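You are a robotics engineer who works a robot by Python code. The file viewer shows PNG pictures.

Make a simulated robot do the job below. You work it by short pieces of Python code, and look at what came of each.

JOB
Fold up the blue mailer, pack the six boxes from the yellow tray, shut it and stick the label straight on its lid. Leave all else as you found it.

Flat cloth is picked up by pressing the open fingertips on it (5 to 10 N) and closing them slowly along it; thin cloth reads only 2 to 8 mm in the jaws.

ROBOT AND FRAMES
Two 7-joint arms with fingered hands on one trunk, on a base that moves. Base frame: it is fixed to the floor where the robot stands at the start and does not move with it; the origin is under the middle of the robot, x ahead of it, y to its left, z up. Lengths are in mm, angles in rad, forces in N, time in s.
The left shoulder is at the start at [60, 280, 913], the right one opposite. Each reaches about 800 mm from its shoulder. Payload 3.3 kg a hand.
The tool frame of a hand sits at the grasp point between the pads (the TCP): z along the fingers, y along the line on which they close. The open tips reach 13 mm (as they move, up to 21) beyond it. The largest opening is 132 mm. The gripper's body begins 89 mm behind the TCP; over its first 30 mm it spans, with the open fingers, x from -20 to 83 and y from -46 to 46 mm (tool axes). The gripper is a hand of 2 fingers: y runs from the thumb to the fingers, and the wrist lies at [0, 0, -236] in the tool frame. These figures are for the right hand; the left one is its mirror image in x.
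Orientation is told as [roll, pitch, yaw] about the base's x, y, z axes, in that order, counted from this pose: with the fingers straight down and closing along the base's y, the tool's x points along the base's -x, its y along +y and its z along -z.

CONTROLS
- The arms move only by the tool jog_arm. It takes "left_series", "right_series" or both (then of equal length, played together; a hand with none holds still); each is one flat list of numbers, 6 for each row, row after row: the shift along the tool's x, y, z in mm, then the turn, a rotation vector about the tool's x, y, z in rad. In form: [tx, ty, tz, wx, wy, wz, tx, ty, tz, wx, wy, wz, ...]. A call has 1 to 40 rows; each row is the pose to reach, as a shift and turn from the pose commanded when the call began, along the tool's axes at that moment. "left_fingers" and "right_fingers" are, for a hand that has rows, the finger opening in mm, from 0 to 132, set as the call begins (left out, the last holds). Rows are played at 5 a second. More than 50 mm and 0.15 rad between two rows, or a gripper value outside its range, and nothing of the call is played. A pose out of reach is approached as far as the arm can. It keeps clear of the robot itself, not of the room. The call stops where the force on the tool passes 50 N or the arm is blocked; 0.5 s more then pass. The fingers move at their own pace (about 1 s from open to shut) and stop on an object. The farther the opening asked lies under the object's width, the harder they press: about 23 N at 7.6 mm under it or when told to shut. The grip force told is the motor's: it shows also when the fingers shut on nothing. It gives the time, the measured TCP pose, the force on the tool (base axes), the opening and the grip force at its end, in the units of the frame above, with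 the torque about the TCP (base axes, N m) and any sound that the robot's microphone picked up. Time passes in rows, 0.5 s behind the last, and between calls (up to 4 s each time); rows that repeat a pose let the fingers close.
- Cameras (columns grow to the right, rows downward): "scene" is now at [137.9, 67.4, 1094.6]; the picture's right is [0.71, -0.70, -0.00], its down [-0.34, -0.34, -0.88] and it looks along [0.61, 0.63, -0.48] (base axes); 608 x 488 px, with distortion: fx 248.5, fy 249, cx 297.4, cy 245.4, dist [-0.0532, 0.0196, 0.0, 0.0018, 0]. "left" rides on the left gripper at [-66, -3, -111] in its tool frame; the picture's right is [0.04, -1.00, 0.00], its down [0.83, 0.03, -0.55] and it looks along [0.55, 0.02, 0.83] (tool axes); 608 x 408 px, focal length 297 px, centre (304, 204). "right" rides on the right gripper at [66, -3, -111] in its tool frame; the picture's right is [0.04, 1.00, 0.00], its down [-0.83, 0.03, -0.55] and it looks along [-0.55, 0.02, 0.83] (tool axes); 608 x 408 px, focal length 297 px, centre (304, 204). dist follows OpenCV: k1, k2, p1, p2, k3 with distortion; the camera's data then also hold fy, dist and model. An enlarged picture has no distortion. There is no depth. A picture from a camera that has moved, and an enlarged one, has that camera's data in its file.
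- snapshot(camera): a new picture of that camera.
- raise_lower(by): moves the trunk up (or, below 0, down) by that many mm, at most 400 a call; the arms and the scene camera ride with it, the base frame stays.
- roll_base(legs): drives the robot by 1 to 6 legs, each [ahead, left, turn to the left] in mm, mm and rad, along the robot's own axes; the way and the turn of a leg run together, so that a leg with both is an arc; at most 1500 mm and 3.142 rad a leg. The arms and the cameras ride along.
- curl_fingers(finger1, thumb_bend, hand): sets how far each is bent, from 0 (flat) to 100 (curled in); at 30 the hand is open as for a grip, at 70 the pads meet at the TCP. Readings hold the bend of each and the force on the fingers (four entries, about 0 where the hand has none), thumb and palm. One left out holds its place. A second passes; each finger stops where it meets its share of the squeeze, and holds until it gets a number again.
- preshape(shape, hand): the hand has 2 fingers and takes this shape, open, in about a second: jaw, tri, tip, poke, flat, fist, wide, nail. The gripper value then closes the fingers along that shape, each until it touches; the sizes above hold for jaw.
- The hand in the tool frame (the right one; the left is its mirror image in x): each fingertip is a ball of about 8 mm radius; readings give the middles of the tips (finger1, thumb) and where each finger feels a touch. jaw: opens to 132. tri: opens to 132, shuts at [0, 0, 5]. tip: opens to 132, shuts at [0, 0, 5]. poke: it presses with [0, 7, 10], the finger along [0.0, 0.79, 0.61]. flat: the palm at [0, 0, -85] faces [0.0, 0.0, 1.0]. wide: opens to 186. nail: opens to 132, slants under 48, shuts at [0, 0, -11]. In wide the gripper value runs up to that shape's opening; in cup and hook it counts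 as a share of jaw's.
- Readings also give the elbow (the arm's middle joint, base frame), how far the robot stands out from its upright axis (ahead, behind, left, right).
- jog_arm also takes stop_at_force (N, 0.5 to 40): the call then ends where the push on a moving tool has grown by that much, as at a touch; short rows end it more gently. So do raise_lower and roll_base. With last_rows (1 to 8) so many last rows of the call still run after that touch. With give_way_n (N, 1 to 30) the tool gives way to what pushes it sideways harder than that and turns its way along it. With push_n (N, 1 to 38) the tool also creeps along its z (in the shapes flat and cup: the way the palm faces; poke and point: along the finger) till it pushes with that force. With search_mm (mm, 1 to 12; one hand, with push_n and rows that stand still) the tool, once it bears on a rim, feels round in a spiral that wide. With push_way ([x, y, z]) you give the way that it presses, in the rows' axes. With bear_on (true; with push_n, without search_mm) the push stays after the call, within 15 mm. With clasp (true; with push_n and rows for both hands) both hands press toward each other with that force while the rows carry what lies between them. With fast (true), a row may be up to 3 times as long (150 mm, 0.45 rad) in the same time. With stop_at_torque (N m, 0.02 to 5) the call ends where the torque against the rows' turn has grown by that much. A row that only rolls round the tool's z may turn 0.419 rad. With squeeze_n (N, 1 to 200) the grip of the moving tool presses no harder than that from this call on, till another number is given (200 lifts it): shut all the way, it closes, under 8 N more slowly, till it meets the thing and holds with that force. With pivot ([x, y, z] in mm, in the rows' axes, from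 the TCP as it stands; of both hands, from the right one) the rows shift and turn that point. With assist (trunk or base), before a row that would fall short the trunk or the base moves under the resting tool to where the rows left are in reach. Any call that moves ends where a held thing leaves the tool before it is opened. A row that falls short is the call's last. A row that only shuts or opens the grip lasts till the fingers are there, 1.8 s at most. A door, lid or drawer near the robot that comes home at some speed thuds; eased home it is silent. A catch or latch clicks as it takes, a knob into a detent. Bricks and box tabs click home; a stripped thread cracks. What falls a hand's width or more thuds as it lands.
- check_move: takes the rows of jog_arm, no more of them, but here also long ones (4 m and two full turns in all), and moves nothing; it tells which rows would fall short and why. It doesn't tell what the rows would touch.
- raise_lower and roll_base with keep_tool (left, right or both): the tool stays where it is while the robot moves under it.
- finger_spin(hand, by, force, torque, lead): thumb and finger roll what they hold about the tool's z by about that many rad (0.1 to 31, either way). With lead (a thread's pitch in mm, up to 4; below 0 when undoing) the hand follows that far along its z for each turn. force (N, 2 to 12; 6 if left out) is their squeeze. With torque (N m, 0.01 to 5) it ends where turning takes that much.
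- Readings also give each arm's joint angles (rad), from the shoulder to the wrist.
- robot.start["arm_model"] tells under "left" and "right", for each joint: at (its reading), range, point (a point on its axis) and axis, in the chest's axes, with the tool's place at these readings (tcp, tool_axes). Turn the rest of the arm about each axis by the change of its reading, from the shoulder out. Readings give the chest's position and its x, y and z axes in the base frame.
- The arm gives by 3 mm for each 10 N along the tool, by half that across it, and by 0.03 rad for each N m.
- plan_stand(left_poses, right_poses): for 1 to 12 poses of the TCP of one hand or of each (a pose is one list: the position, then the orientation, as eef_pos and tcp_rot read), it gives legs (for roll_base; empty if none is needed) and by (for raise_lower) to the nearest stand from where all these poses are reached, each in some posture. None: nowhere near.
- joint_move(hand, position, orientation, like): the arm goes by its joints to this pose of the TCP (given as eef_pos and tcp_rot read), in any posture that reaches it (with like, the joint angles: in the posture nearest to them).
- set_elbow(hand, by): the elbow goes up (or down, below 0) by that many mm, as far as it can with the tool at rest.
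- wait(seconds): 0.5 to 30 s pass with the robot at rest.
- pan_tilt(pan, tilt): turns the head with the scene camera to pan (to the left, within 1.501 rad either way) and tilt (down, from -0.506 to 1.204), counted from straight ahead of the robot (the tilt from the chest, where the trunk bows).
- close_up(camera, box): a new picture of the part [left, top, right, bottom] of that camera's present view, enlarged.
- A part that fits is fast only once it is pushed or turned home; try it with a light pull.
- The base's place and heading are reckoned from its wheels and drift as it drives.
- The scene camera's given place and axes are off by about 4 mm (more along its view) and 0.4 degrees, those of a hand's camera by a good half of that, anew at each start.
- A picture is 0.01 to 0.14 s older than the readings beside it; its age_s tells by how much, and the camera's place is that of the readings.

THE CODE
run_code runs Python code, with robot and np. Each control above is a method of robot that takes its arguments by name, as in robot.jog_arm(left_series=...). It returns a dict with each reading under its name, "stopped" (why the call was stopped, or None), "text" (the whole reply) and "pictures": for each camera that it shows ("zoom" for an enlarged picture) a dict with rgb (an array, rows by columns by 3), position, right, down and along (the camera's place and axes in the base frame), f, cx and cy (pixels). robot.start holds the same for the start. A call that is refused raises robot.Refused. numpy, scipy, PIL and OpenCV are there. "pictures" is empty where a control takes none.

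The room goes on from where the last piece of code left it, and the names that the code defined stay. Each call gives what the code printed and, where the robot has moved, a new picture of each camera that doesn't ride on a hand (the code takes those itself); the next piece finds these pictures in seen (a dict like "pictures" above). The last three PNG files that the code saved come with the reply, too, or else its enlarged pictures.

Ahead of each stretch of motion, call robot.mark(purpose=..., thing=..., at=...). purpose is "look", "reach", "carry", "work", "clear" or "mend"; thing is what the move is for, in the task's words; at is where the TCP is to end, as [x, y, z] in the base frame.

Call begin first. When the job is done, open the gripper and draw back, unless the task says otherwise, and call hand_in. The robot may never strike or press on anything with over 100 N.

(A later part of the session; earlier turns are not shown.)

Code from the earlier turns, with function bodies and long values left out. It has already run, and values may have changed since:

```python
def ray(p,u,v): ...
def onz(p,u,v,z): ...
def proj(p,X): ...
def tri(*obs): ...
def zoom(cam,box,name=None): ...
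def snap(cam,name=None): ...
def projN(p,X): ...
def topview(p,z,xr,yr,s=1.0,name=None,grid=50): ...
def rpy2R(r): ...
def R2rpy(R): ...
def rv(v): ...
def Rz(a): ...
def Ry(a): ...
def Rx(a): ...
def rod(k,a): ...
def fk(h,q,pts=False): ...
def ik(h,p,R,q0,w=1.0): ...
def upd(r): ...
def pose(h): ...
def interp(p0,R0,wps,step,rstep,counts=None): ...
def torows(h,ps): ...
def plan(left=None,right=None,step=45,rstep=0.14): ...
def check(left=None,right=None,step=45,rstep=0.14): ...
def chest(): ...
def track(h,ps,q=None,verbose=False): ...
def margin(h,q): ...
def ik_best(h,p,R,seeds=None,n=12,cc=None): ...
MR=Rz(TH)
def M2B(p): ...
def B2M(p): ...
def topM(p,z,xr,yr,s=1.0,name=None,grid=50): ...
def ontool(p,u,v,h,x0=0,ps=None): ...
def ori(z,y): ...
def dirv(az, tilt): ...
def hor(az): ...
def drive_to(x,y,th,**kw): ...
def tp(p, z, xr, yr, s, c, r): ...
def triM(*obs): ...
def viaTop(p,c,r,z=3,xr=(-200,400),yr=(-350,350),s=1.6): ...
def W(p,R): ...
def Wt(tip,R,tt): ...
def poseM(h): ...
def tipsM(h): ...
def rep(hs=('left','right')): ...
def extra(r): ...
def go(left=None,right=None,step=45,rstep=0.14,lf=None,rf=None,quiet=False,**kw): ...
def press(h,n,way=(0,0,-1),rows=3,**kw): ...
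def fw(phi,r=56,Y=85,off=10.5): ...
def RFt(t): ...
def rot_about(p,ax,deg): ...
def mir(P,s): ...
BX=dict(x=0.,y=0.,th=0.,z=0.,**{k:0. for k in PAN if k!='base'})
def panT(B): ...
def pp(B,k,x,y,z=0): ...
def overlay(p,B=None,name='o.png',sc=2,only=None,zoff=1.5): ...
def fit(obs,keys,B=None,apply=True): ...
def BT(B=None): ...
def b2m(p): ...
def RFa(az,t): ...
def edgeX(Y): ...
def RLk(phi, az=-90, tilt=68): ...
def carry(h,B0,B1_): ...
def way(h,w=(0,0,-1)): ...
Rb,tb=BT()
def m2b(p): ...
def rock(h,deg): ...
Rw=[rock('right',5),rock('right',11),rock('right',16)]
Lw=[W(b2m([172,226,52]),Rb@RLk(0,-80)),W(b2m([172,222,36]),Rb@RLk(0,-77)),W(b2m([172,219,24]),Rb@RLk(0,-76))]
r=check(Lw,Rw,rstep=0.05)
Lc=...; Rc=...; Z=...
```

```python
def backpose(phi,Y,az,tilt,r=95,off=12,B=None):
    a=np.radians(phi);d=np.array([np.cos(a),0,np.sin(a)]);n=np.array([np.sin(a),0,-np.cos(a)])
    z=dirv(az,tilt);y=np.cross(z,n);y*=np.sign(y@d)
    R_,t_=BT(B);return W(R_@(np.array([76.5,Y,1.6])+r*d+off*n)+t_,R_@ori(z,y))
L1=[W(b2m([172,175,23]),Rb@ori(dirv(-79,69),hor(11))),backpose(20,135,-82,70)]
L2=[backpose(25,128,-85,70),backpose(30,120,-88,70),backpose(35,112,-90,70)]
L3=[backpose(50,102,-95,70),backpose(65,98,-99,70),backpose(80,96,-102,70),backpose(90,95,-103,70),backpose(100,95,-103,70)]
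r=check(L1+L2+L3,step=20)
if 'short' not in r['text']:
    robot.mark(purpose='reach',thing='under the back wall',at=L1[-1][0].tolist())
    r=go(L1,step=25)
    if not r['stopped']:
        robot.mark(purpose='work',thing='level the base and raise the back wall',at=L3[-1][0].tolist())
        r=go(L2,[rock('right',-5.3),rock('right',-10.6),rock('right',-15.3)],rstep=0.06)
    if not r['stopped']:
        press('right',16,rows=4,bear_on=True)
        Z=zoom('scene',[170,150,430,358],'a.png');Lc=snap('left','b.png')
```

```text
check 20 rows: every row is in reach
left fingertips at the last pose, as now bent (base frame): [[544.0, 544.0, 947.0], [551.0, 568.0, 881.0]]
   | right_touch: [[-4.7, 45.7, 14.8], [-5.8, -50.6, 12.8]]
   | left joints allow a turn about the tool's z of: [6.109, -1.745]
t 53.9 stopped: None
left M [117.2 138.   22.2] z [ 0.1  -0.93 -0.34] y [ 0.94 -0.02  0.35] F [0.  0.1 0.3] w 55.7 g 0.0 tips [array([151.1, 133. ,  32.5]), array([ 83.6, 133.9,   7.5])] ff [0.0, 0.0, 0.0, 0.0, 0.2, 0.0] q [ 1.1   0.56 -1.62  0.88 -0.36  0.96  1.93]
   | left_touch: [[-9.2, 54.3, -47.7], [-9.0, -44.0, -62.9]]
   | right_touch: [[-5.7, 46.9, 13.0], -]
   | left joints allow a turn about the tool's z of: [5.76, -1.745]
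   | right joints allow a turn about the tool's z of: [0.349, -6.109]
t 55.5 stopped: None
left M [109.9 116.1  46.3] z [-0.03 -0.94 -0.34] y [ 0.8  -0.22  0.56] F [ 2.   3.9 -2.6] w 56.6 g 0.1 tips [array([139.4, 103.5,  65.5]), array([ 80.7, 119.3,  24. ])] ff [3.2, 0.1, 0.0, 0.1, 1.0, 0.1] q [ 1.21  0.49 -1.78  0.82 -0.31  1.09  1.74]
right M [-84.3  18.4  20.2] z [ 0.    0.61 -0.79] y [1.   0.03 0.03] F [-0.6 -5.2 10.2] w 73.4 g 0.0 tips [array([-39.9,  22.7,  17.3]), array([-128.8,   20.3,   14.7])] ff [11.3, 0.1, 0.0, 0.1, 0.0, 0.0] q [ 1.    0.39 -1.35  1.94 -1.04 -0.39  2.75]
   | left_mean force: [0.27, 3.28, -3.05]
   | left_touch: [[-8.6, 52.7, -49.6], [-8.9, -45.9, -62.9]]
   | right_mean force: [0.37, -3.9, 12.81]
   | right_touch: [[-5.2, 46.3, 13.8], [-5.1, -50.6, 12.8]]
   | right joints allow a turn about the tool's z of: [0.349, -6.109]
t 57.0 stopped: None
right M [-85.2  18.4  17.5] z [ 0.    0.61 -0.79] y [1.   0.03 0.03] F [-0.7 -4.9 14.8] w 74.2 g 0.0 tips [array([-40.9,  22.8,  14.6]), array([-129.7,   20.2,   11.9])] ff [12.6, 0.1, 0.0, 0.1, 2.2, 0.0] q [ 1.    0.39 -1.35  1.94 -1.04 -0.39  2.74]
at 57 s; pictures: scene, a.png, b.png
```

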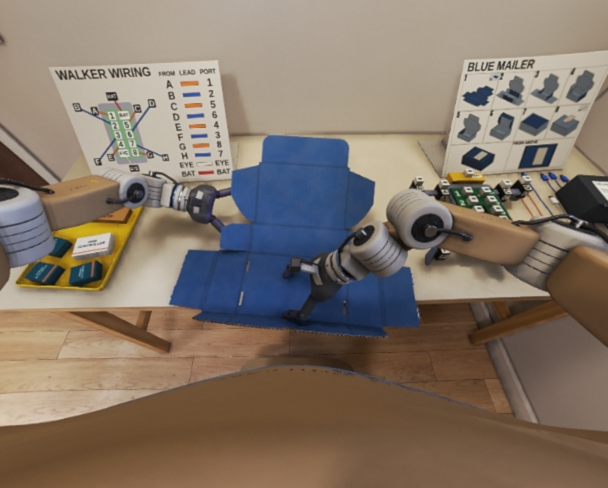

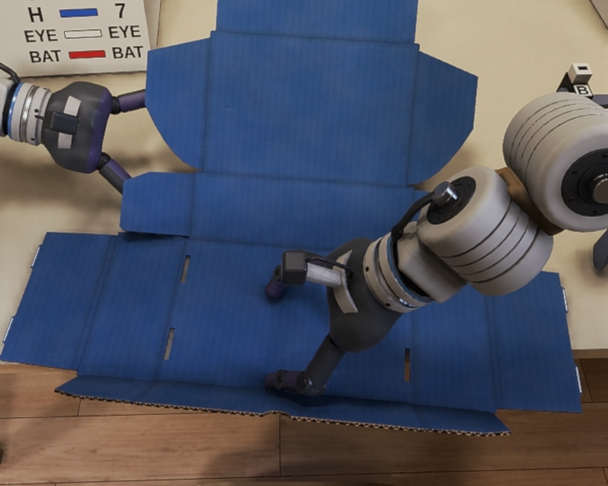

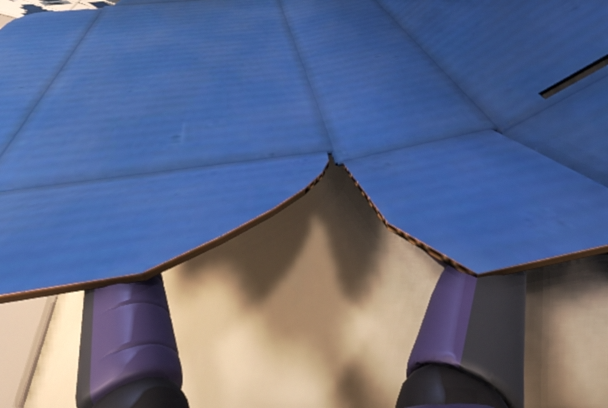

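```python
BX.update(back=33,lid=0,wingL=15,beL=15)
fit([(Z,'inL',(70,270.3,1.5),(47,232)),(Z,'inR',(-70,-270.3,1.5),(581,411)),(Z,'inR',(70,-270.3,1.5),(558,273)),(Z,'base',(56,113.5,1.5),(187,254)),(Z,'base',(-24,113.5,1.5),(171,328)),
(Z,'wingL',(267,172.5,1.5),(147,50)),(Z,'wingR',(267,-172.5,1.5),(477,77)),(Z,'beL',(79,188.8,1.5),(121,229)),(Z,'back',(148,117.5,1.5),(194,172)),(Z,'lid',(296,109.4,1.5),(211,31)),
(Z,'feR',(-132,-188.8,0),(511,434)),(Z,'feL',(-132,188.8,0),(55,391))],['x','y','th','front','back','lid','wingL','beL'])
overlay(Z);overlay(Lc,name='b.png');Rb,tb=BT()
print([m2b(t).round(1) for t in tipsM('right')],[m2b(t).round(1) for t in tipsM('left')],[m2b([edgeX(Y),Y,0]).round(1) for Y in (-270,-120,0,120,270)])
```

```text
{'x': -55.2, 'y': 6.9, 'th': -4.9, 'front': 56.0, 'back': 32.0, 'lid': 5.0, 'wingL': 26.8, 'beL': 7.5} res mm [ 1.  -0.3 -0.2 -0.5 -0.7 -0.2  1.6  0.7  1.5 -2.2  0.6  0.7  0.8  0.4  0.1  2.2 -0.2  0.1 -1.4  1.  -1.7 -0.1 -1.3 -0.2]
[array([12.8, 17.1, 14.6]), array([-75.4,   6.9,  11.9])] [array([182.1, 110.7,  64.4]), array([123.6, 121.7,  24.9])] [array([ -10.5, -278.8,    0. ]), array([ -28.9, -129.8,    0. ]), array([-43.6, -10.7,   0. ]), array([-58.3, 108.5,   0. ]), array([-76.7, 257.5,   0. ])]
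at 57 s; pictures: o.png, b.png
```

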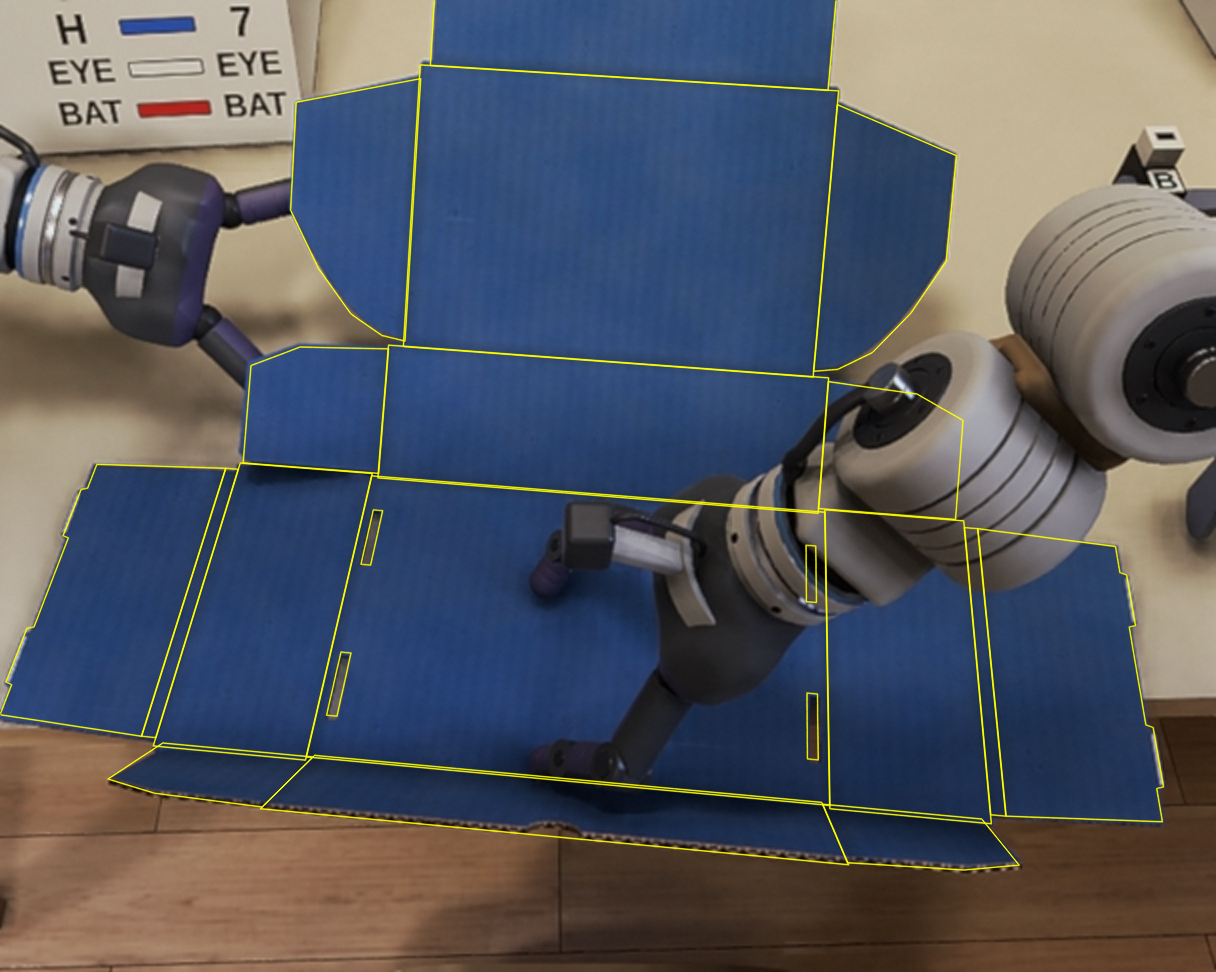

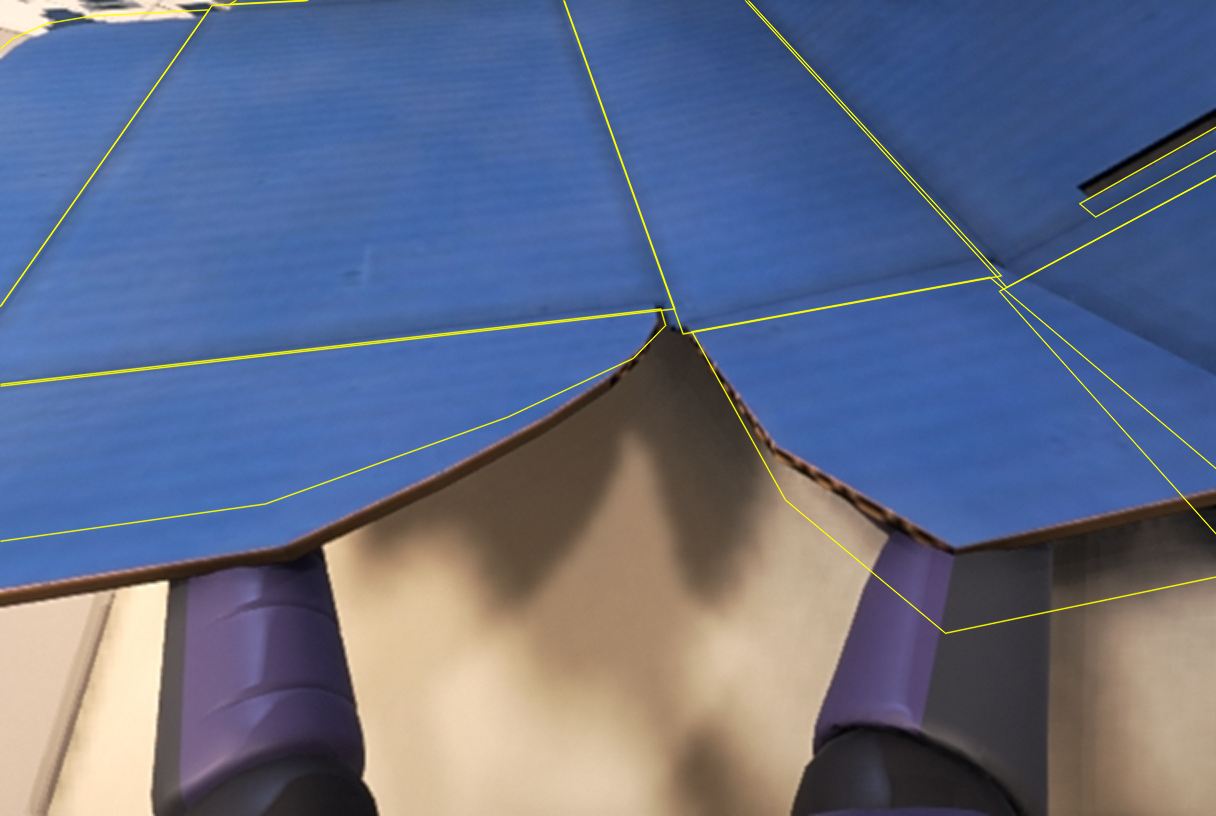

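```python
L3=[backpose(50,112,-96,70),backpose(65,106,-101,70),backpose(80,100,-104,70),backpose(92,97,-104,70),backpose(103,96,-104,70)]
r=check(L3,step=16)
if 'short' not in r['text']:
    robot.mark(purpose='work',thing='fold the back wall up',at=L3[-1][0].tolist())
    r=go(L3,step=16);rep(('right',))
    Z=zoom('scene',[170,110,430,358],'a.png');Lc=snap('left','b.png');Rc=snap('right','c.png')
```

```text
check 11 rows: every row is in reach
left fingertips at the last pose, as now bent (base frame): [[545.0, 541.0, 948.0], [557.0, 565.0, 881.0]]
   | left_touch: [[-6.3, 36.1, 11.3], -]
   | right_touch: [[-4.8, 47.2, 14.0], [-5.2, -49.8, 12.8]]
   | left joints allow a turn about the tool's z of: [4.363, -3.142]
t 59.6 stopped: None
left M [20.1 97.8 97.8] z [-0.3  -0.89 -0.35] y [-0.24 -0.28  0.93] F [ 1.1 -0.6 -0.9] w 56.5 g 0.1 tips [array([  9.2,  83.7, 129.1]), array([ 27.1, 104.8,  63. ])] ff [1.4, 0.1, 0.0, 0.1, 0.0, 0.0] q [ 1.5   0.56 -2.28  1.25  0.25  1.09  1.04]
t 59.6 stopped: None
right M [-84.8  18.6  17.1] z [-0.01  0.61 -0.79] y [1.   0.04 0.01] F [ 2.4 -1.6 14.7] w 74.2 g 0.2 tips [array([-40.5,  23.2,  13.5]), array([-129.3,   20.3,   12.2])] ff [6.3, 0.0, 0.0, 0.0, 10.4, 0.0] q [ 1.    0.38 -1.35  1.92 -1.04 -0.36  2.74]
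at 60 s; pictures: scene, a.png, b.png, c.png
```

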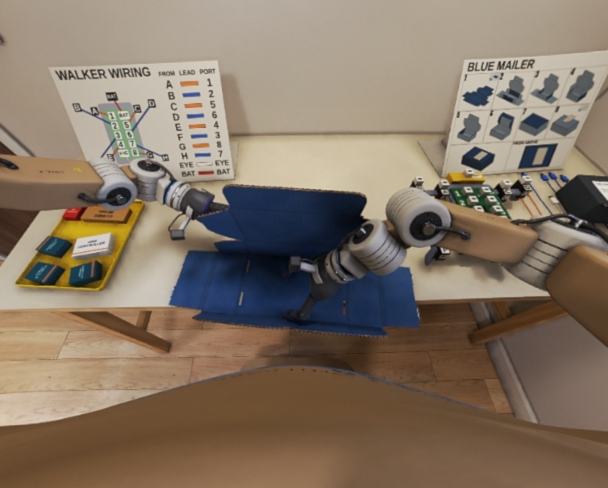

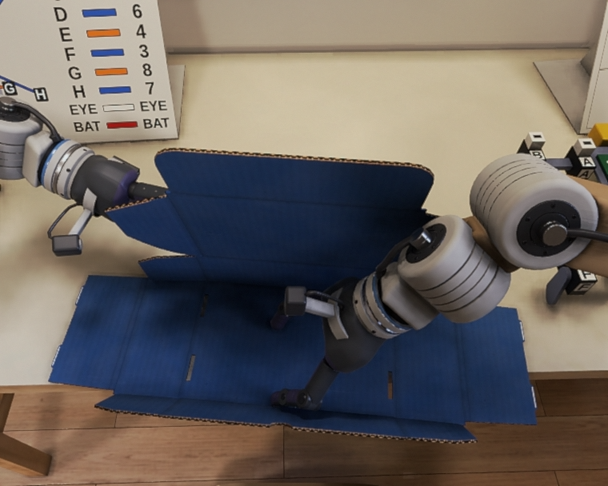

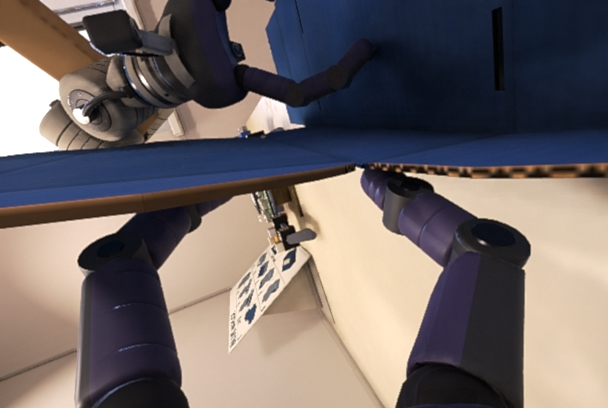

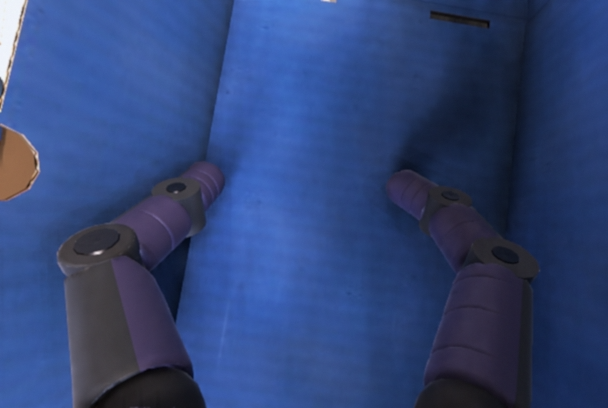

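```python
BX.update(back=98,lid=5,wingL=5,beL=0)
fit([(Z,'inL',(70,270.3,1.5),(89,276)),(Z,'inL',(-70,270.3,1.5),(48,381)),(Z,'inR',(-70,-270.3,1.5),(536,423)),(Z,'inR',(70,-270.3,1.5),(517,308)),(Z,'base',(-24,113.5,1.5),(193,355)),
(Z,'wingL',(267,172.5,0),(104,210)),(Z,'beL',(131,188.8,0),(139,260)),(Z,'lid',(296,109.4,0),(163,196)),(Z,'tuck',(362.5,83,0),(178,150)),(Z,'tuck',(362.5,-83,0),(412,164)),(Lc,'back',(148,117.5,0),(360,165)),
(Z,'feR',(-132,-188.8,0),(476,441)),(Z,'feL',(-132,188.8,0),(94,406))],['x','y','th','front','back','lid','wingL','beL'])
overlay(Z);overlay(Lc,name='b.png');Rb,tb=BT()
```

```text
{'x': -57.4, 'y': 6.3, 'th': -4.6, 'front': 59.7, 'back': 99.7, 'lid': 1.8, 'wingL': 4.4, 'beL': -0.0} res mm [-0.4 -0.2  0.6  0.6  0.9  1.  -0.7  0.5  1.  -0.5  1.7  0.3 -0.3 -0.1  2.4 -1.4 -1.3  0.4 -2.4  0.8  6.7 -0.9  1.2 -0.4  0.4  0.5]
at 60 s; pictures: o.png, b.png
```

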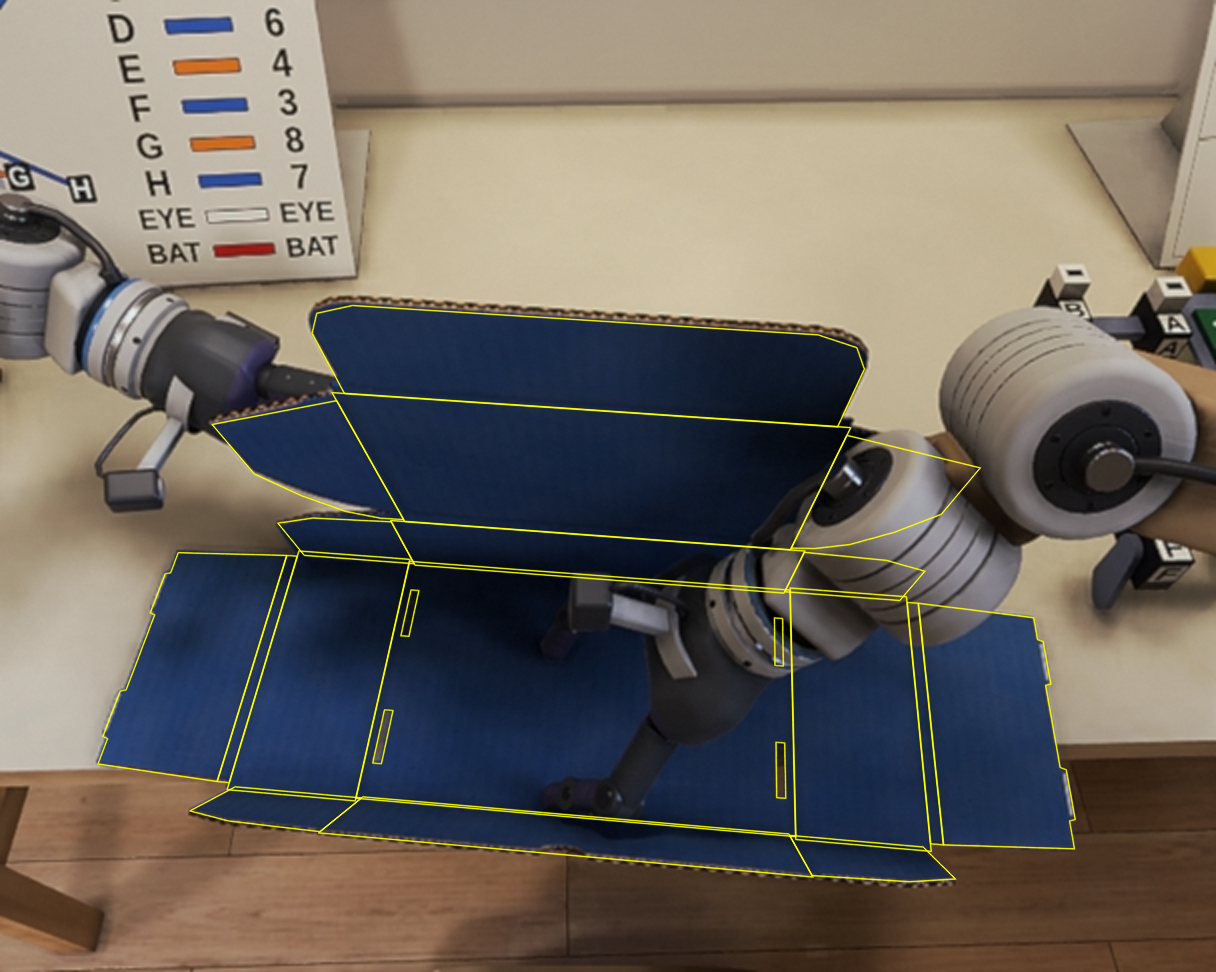

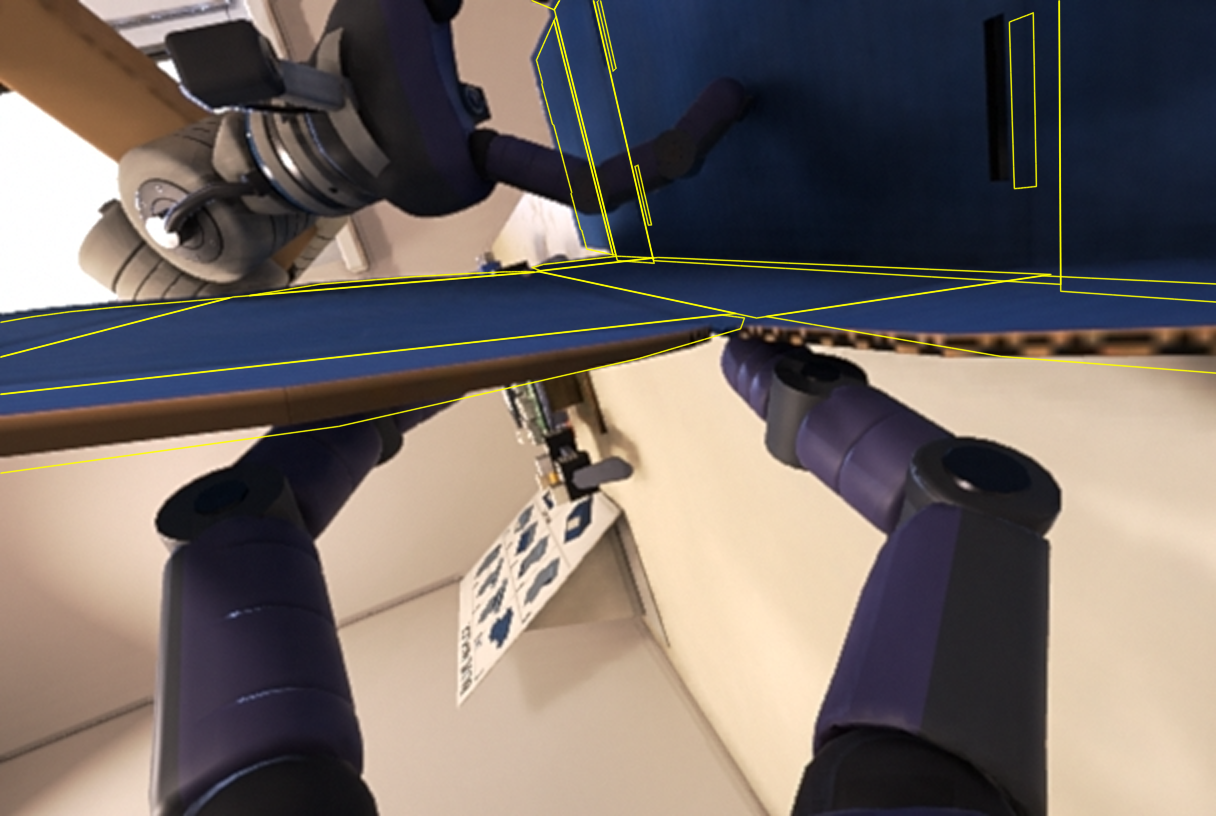

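```python
r=upd(robot.wait(seconds=4));extra(r);rep()
```

```text
| left_mean force: [1.36, 0.56, 0.64]
   | left_touch: [[-6.7, 36.6, 12.8], -]
   | right_mean force: [3.73, -1.48, 15.11]
   | right_touch: [[-4.2, 45.9, 14.2], [-4.8, -51.4, 12.4]]
t 63.8 stopped: None
left M [20.2 98.  97.4] z [-0.31 -0.89 -0.35] y [-0.24 -0.28  0.93] F [1.4 0.5 1.3] w 55.5 g 0.0 tips [array([ 10. ,  81.6, 129.9]), array([ 27.2, 104.9,  62.6])] ff [1.5, 0.1, 0.0, 0.0, 0.1, 0.1] q [ 1.5   0.56 -2.28  1.24  0.25  1.1   1.04]
right M [-83.4  18.6  16.7] z [-0.01  0.61 -0.79] y [1.   0.04 0.01] F [ 2.5 -2.3 15.3] w 75.0 g 0.1 tips [array([-39.1,  23.1,  13. ]), array([-129.8,   19.7,   12.1])] ff [5.9, 0.0, 0.1, 0.1, 11.3, 0.1] q [ 1.    0.38 -1.34  1.91 -1.04 -0.36  2.74]
at 64 s; pictures: scene
```

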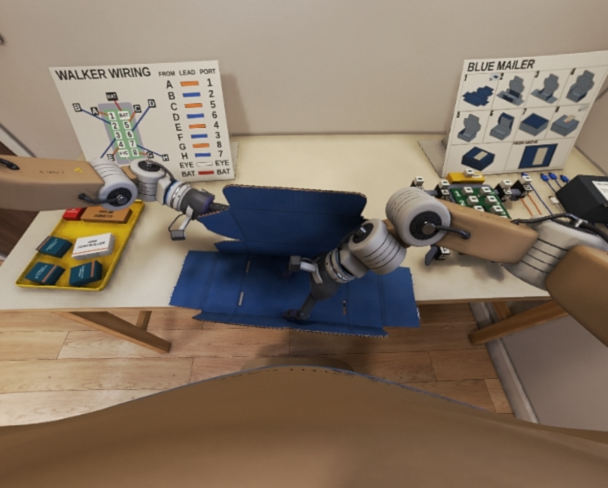

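```python
RS=Rb@ori(dirv(40,42),hor(-50))
p0,R0_=poseM('right')
Lw=[backpose(78,99,-102,70),backpose(58,102,-99,70),backpose(52,103,-98,70),backpose(52,103,-98,70),backpose(52,103,-98,70)]
Rw=[W(p0,R0_),W(p0+[0,0,3],R0_),W(p0+[12,-35,38],Rb@ori(dirv(82,39),hor(-8))),W(b2m([18,-165,52]),Rb@ori(dirv(48,42),hor(-42))),W(b2m([28,-200,28]),RS)]
r=check(Lw,Rw,step=35)
if 'short' not in r['text']:
    robot.mark(purpose='reach',thing='hold the right side panel',at=Rw[-1][0].tolist())
    r=go(Lw,Rw,step=35,rf=96)
    if not r['stopped']:
        press('right',20,rows=5,bear_on=True)
    Z=zoom('scene',[170,110,430,358],'a.png');Lc=snap('left','b.png');Rc=snap('right','c.png')
```

```text
check 16 rows: right hand would fall short: row 10, 11, 12, 13, 14, 15 (row 10: joint 5, 7 at its end (1 is at the shoulder); short by 10.0 mm and 0.035 rad; another posture of the arm reaches the last pose; with assist the robot looks for a place from which the rows are in reach)
left fingertips at the last pose, as now bent (base frame): [[647.0, 561.0, 913.0], [601.0, 581.0, 861.0]]
right fingertips at the last pose, as now bent (base frame): [[594.0, 231.0, 839.0], [524.0, 290.0, 839.0]]
at 64 s; pictures: scene
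```

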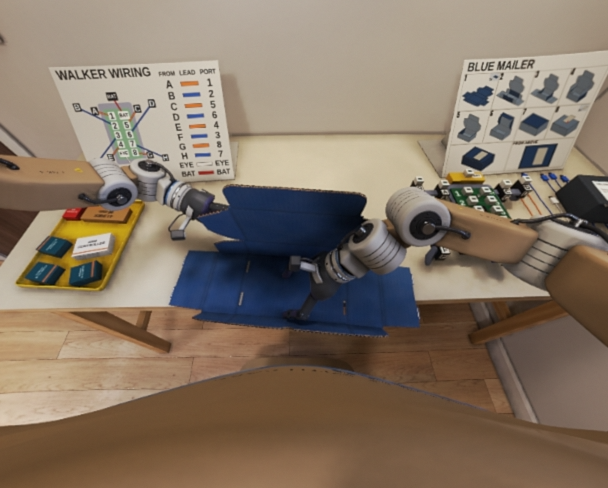

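```python
for az,tl in ((60,48),(70,48),(80,48)):
    RS=Rb@ori(dirv(az,tl),hor(az-90))
    Rw=[W(p0,R0_),W(p0+[0,0,3],R0_),W(p0+[15,-35,36],Rb@ori(dirv(90,41),hor(0))),W(b2m([20,-160,50]),Rb@ori(dirv(az+5,tl),hor(az-85))),W(b2m([27,-198,27]),RS)]
    r=check(Lw,Rw,step=35);print(az,track('right',plan(right=Rw)['right']))
```

```text
check 15 rows: every row is in reach
left fingertips at the last pose, as now bent (base frame): [[647.0, 561.0, 913.0], [601.0, 581.0, 861.0]]
right fingertips at the last pose, as now bent (base frame): [[600.0, 248.0, 838.0], [514.0, 279.0, 838.0]]
60 (array([ 0.545,  1.224, -1.167,  2.27 , -0.372, -0.348,  2.609]), np.float64(0.004509668370974329))
check 15 rows: every row is in reach
left fingertips at the last pose, as now bent (base frame): [[647.0, 561.0, 913.0], [601.0, 581.0, 861.0]]
right fingertips at the last pose, as now bent (base frame): [[601.0, 255.0, 838.0], [511.0, 271.0, 838.0]]
70 (array([ 0.634,  1.212, -1.162,  2.173, -0.509, -0.141,  2.544]), np.float64(0.00317311466187819))
check 15 rows: every row is in reach
left fingertips at the last pose, as now bent (base frame): [[647.0, 561.0, 913.0], [601.0, 581.0, 861.0]]
right fingertips at the last pose, as now bent (base frame): [[601.0, 263.0, 838.0], [510.0, 263.0, 838.0]]
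80 (array([ 0.723,  1.169, -1.161,  2.059, -0.653,  0.044,  2.444]), np.float64(0.0023537681575679322))
at 64 s; pictures: scene
```

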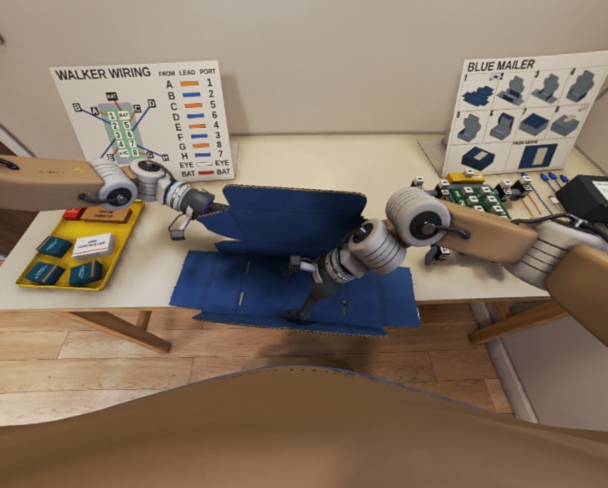

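```python
az,tl=60,48
RS=Rb@ori(dirv(az,tl),hor(az-90))
Rw=[W(p0,R0_),W(p0+[0,0,3],R0_),W(p0+[15,-35,36],Rb@ori(dirv(90,41),hor(0))),W(b2m([20,-160,50]),Rb@ori(dirv(az+5,tl),hor(az-85))),W(b2m([27,-198,28]),RS)]
robot.mark(purpose='reach',thing='hold the right side panel',at=Rw[-1][0].tolist())
r=go(Lw,Rw,step=35)
if not r['stopped']:
    press('right',20,rows=5,bear_on=True)
Z=zoom('scene',[170,110,430,358],'a.png');Lc=snap('left','b.png');Rc=snap('right','c.png')
```

```text
| left joints allow a turn about the tool's z of: [5.236, -1.92]
   | right joints allow a turn about the tool's z of: [0.349, -5.585]
t 67.8 stopped: None
left M [96.1 94.9 69.6] z [-0.21 -0.92 -0.34] y [ 0.54 -0.4   0.74] F [-0.4 -0.4  0.2] w 55.4 g 0.0 tips [array([115.5,  74.1,  94.5]), array([ 75.3, 106. ,  42.1])] ff [0.3, 0.0, 0.0, 0.0, 0.1, 0.0] q [ 1.3   0.36 -1.98  0.68 -0.12  1.32  1.62]
right M [ -47.6 -193.8   21.8] z [ 0.42  0.61 -0.67] y [ 0.83 -0.56  0.  ] F [ 0.4 -0.  -0.5] w 76.6 g 0.1 tips [array([  -7. , -215.9,   18.2]), array([ -83.9, -164.8,   18. ])] ff [0.0, 0.0, 0.0, 0.1, 0.0, 0.1] q [ 0.47  1.22 -1.1   2.26 -0.37 -0.34  2.57]
   | left_mean force: [0.05, -0.02, -0.1]
   | right_mean force: [-0.77, -2.55, 14.7]
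   | right_touch: [[-5.0, 47.3, 14.8], [-5.0, -51.5, 12.6]]
   | right joints allow a turn about the tool's z of: [0.349, -5.585]
t 69.2 stopped: None
right M [ -48.5 -193.1   15.6] z [ 0.42  0.62 -0.66] y [ 0.83 -0.56  0.  ] F [-1.8 -2.4 20.5] w 74.5 g 0.1 tips [array([  -9.5, -214.6,   12.2]), array([ -84.8, -164.2,   11.9])] ff [8.7, 0.0, 0.0, 0.1, 12.4, 0.1] q [ 0.44  1.21 -1.1   2.23 -0.34 -0.31  2.53]
at 69 s; pictures: scene, a.png, b.png, c.png
```

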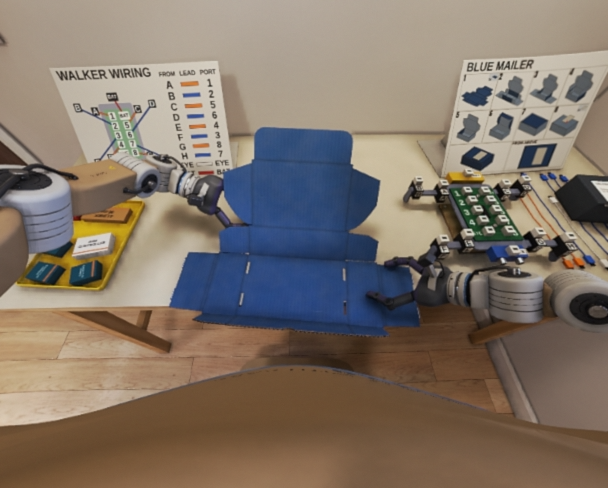

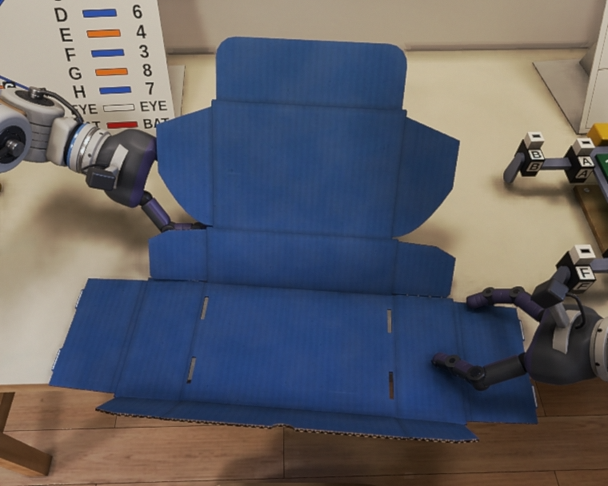

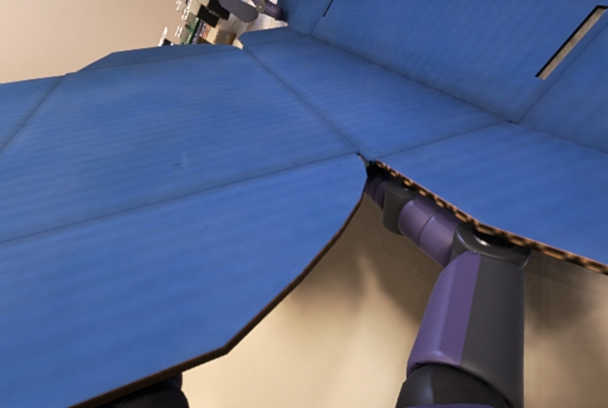

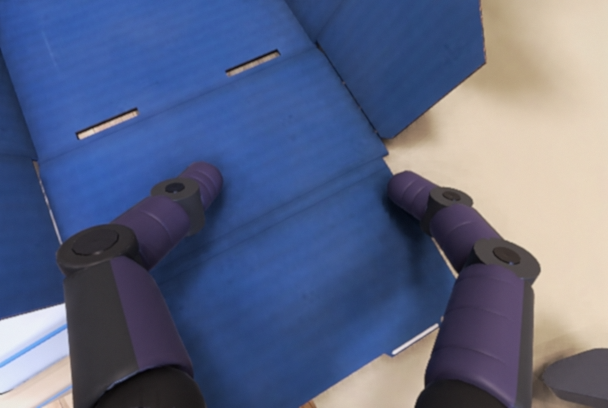

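```python
BX.update(back=52,lid=0,wingL=0,beL=0)
fit([(Z,'inL',(70,270.3,1.5),(89,279)),(Z,'inL',(-70,270.3,1.5),(49,385)),(Z,'inR',(-70,-270.3,1.5),(537,423)),(Z,'inR',(70,-270.3,1.5),(517,307)),(Z,'base',(-24,113.5,1.5),(193,357)),
(Z,'wingR',(267,-172.5,0),(460,141)),(Z,'beL',(131,188.8,0),(148,241)),(Z,'beR',(131,-188.8,0),(455,257)),(Z,'lid',(296,109.4,0),(212,100)),(Z,'lid',(296,-109.4,0),(407,110)),(Z,'back',(148,-117.5,0),(398,240)),
(Z,'feR',(-132,-188.8,0),(478,441)),(Z,'feL',(-132,188.8,0),(95,409))],['x','y','th','front','back','lid'])
Rb,tb=BT()
def rigid_back(phi):
    base=backpose(100,97,-104,70);p=B2M(base[0]);R=MR.T@base[1]
    o=b2m([76.5,0,1.6]);Q=rod(Rb@[0,-1,0],np.radians(phi-100));return W(o+Q@(p-o),Q@R)
L4=[backpose(66,100,-101,70),backpose(82,98,-104,70),rigid_back(100),rigid_back(115),rigid_back(128),rigid_back(140)]
check(L4,step=16)
```

```text
{'x': -59.5, 'y': 5.1, 'th': -4.1, 'front': 58.9, 'back': 53.8, 'lid': -3.1} res mm [-1.  -0.7 -0.  -0.4  0.5 -0.8 -1.4  0.2  1.7 -0.9 -0.6  0.9  1.5 -3.   0.8  1.2 -1.4  2.1 -1.2  2.   0.2  1.2  0.5 -0.8  0.4  0.9]
check 13 rows: every row is in reach
left fingertips at the last pose, as now bent (base frame): [[468.0, 525.0, 911.0], [515.0, 558.0, 868.0]]
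at 69 s; pictures: scene
```

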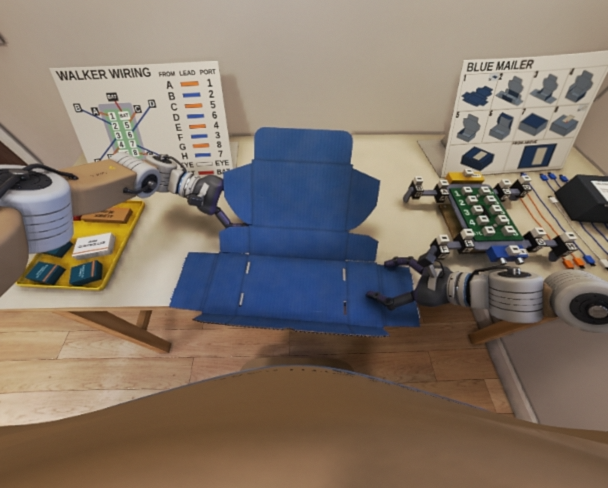

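```python
robot.mark(purpose='work',thing='over-bend the back wall so that it stands',at=L4[-1][0].tolist())
r=go(L4,step=16);rep(('right',))
Z=zoom('scene',[170,150,430,398],'a.png');Lc=snap('left','b.png');Rc=snap('right','c.png')
```

```text
| left_touch: [[-5.1, 36.2, 11.8], [-7.3, -36.2, 7.0]]
   | right_touch: [[-5.1, 47.5, 14.8], [-5.6, -51.0, 13.0]]
   | left joints allow a turn about the tool's z of: [3.142, -2.967]
t 72.3 stopped: None
left M [-41.5 101.8  72.9] z [-0.01 -0.91 -0.41] y [-0.75 -0.26  0.61] F [ 2.5 -1.7  2.7] w 56.6 g 0.0 tips [array([-68.9,  87.8,  93.3]), array([-13.6, 107.2,  48.3])] ff [2.2, 0.1, 0.0, 0.0, 0.9, 0.0] q [ 1.46  0.89 -2.22  1.85  0.04  0.47  0.14]
t 72.3 stopped: None
right M [ -48.8 -192.9   15.8] z [ 0.43  0.62 -0.66] y [ 0.82 -0.57  0.01] F [-0.7 -2.7 21.3] w 74.7 g 0.1 tips [array([  -9.9, -214.7,   12.5]), array([ -84.9, -163.8,   12. ])] ff [9.1, 0.0, 0.1, 0.0, 11.6, 0.0] q [ 0.44  1.2  -1.1   2.23 -0.34 -0.32  2.53]
at 72 s; pictures: scene, a.png, b.png, c.png
```

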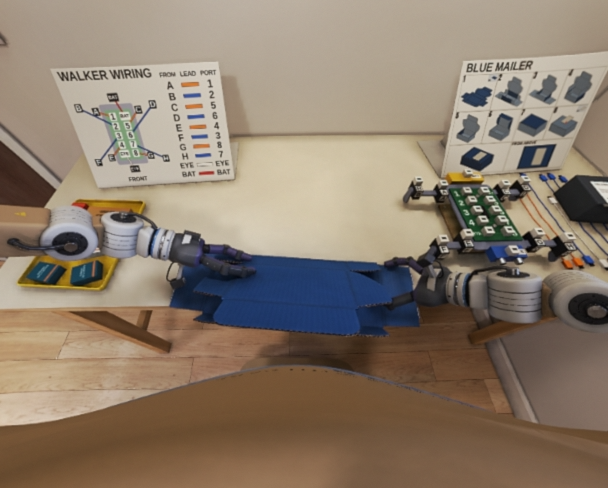

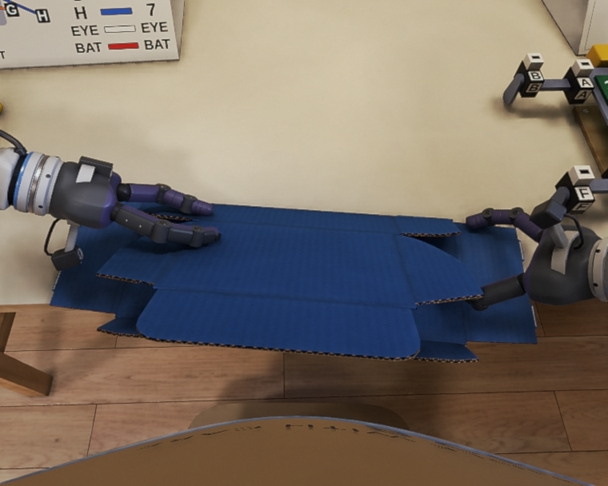

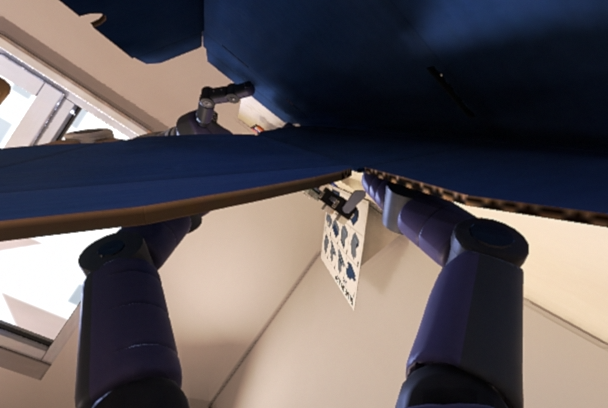

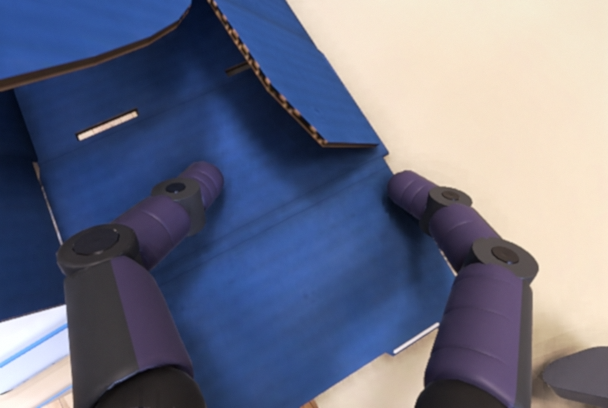

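```python
L5=[rigid_back(149),rigid_back(157)]
r=go(L5,step=10,stop_at_force=9);rep(('right',))
Z=zoom('scene',[170,150,430,398],'a.png');Lc=snap('left','b.png');Rc=snap('right','c.png')
BX.update(back=152,lid=0)
fit([(Rc,'beR',(131,-188.8,0),(322,144))],['back'],apply=False)
```

```text
| left_touch: [[-5.1, 37.4, 12.7], [-6.7, -35.1, 6.2]]
   | right_touch: [[-5.2, 47.1, 13.9], [-4.7, -50.6, 12.9]]
   | left joints allow a turn about the tool's z of: [2.967, -3.142]
   | stopped in row 3 (left hand): the force on the tool changed by as much as was asked; the commanded pose now lies on the row's line, as far along as the tool got
t 73.6 stopped: stopped in row 3 (left hand): the force on the tool changed by as much as was asked; the commanded pose now lies on the row's line, as far along as the tool got
left M [-46.1 101.8  67.8] z [ 0.02 -0.92 -0.39] y [-0.81 -0.24  0.53] F [0.9 0.9 2.7] w 55.4 g 0.1 tips [array([-74.8,  87.3,  84.5]), array([-17.5, 105.6,  47.1])] ff [2.5, 0.1, 0.0, 0.0, 0.7, 0.1] q [ 1.37  0.93 -2.13  1.88  0.02  0.43 -0.02]
t 73.6 stopped: stopped in row 3 (left hand): the force on the tool changed by as much as was asked; the commanded pose now lies on the row's line, as far along as the tool got
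right M [ -48.7 -192.9   15.8] z [ 0.43  0.62 -0.66] y [ 0.83 -0.56  0.01] F [-1.1 -2.3 19.9] w 74.6 g 0.1 tips [array([  -9.8, -214.5,   12.5]), array([ -84.9, -163.8,   12. ])] ff [9.6, 0.0, 0.0, 0.0, 10.4, 0.0] q [ 0.44  1.2  -1.1   2.23 -0.34 -0.32  2.53]
{'back': 139.8} res mm [-1.2 -1.2]
at 74 s; pictures: scene, a.png, b.png, c.png
```

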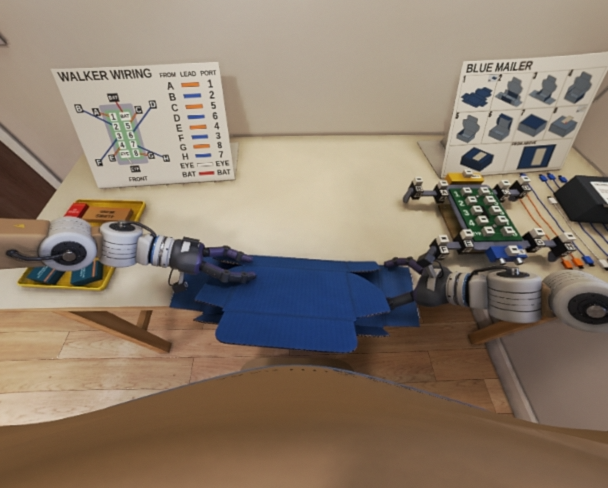

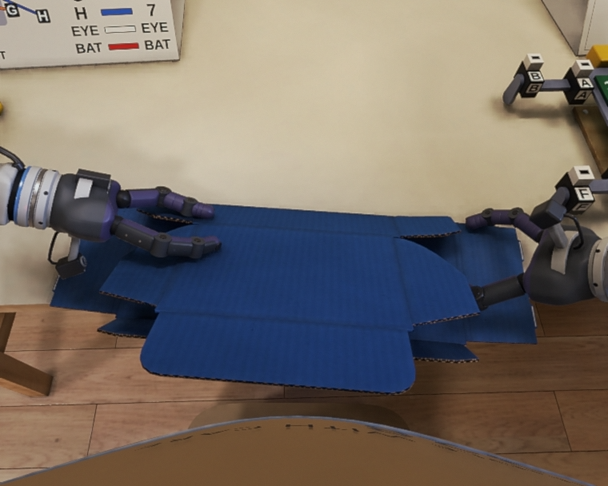

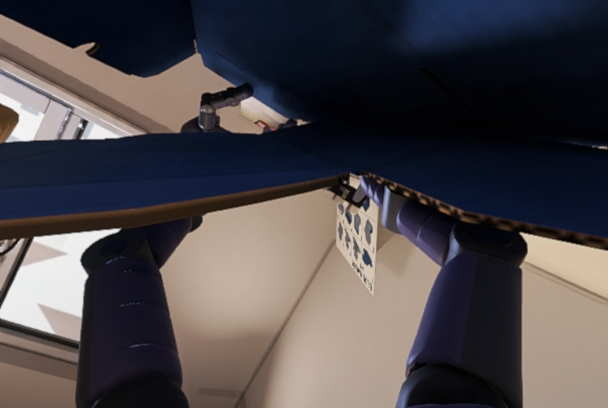

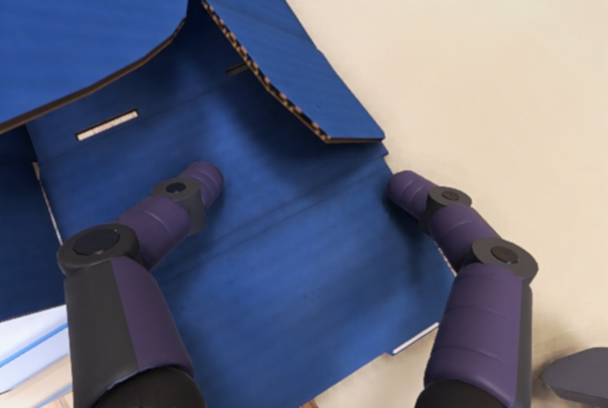

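```python
RLH=Rb@ori(dirv(-90,38),hor(0))
L6=[rigid_back(125),rigid_back(100),backpose(80,100,-103,70),backpose(64,115,-100,70),backpose(60,170,-94,68),backpose(62,208,-88,66)]
L7=[W(b2m([70,205,100]),Rb@ori(dirv(-88,55),[1,0,.45])),W(b2m([15,120,75]),Rb@ori(dirv(-90,42),[1,0,0])),W(b2m([8,45,42]),RLH),W(b2m([8,35,22]),RLH)]
r=check(L6+L7,step=32)
if 'short' not in r['text']:
    robot.mark(purpose='clear',thing='back wall',at=L6[-1][0].tolist())
    r=go(L6,step=26,quiet=True)
    if not r['stopped']:
        robot.mark(purpose='reach',thing='hold the mailer base',at=L7[-1][0].tolist())
        r=go(L7,step=42)
    Z=zoom('scene',[170,110,430,358],'a.png');Lc=snap('left','b.png');Rc=snap('right','c.png')
```

```text
check 30 rows: every row is in reach
left fingertips at the last pose, as now bent (base frame): [[536.0, 487.0, 836.0], [465.0, 474.0, 836.0]]
   | right_touch: [[-4.7, 47.0, 13.4], [-5.3, -50.6, 12.7]]
   | left joints allow a turn about the tool's z of: [5.585, -2.618]
   | right_touch: [[-4.8, 47.1, 13.8], [-5.2, -50.7, 12.5]]
   | left joints allow a turn about the tool's z of: [5.934, -0.349]
t 81.5 stopped: None
left M [-49.6  40.6  23.8] z [-0.05 -0.61 -0.79] y [ 1.   -0.07 -0.  ] F [-0.3 -0.3  0.4] w 56.6 g 0.1 tips [array([-13.8,  34.7,  20.3]), array([-85.6,  40.6,  20.6])] ff [0.1, 0.0, 0.0, 0.1, 0.0, 0.0] q [ 1.24  0.58 -1.59  1.88 -0.84 -0.06  2.64]
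at 82 s; pictures: scene, a.png, b.png, c.png
```

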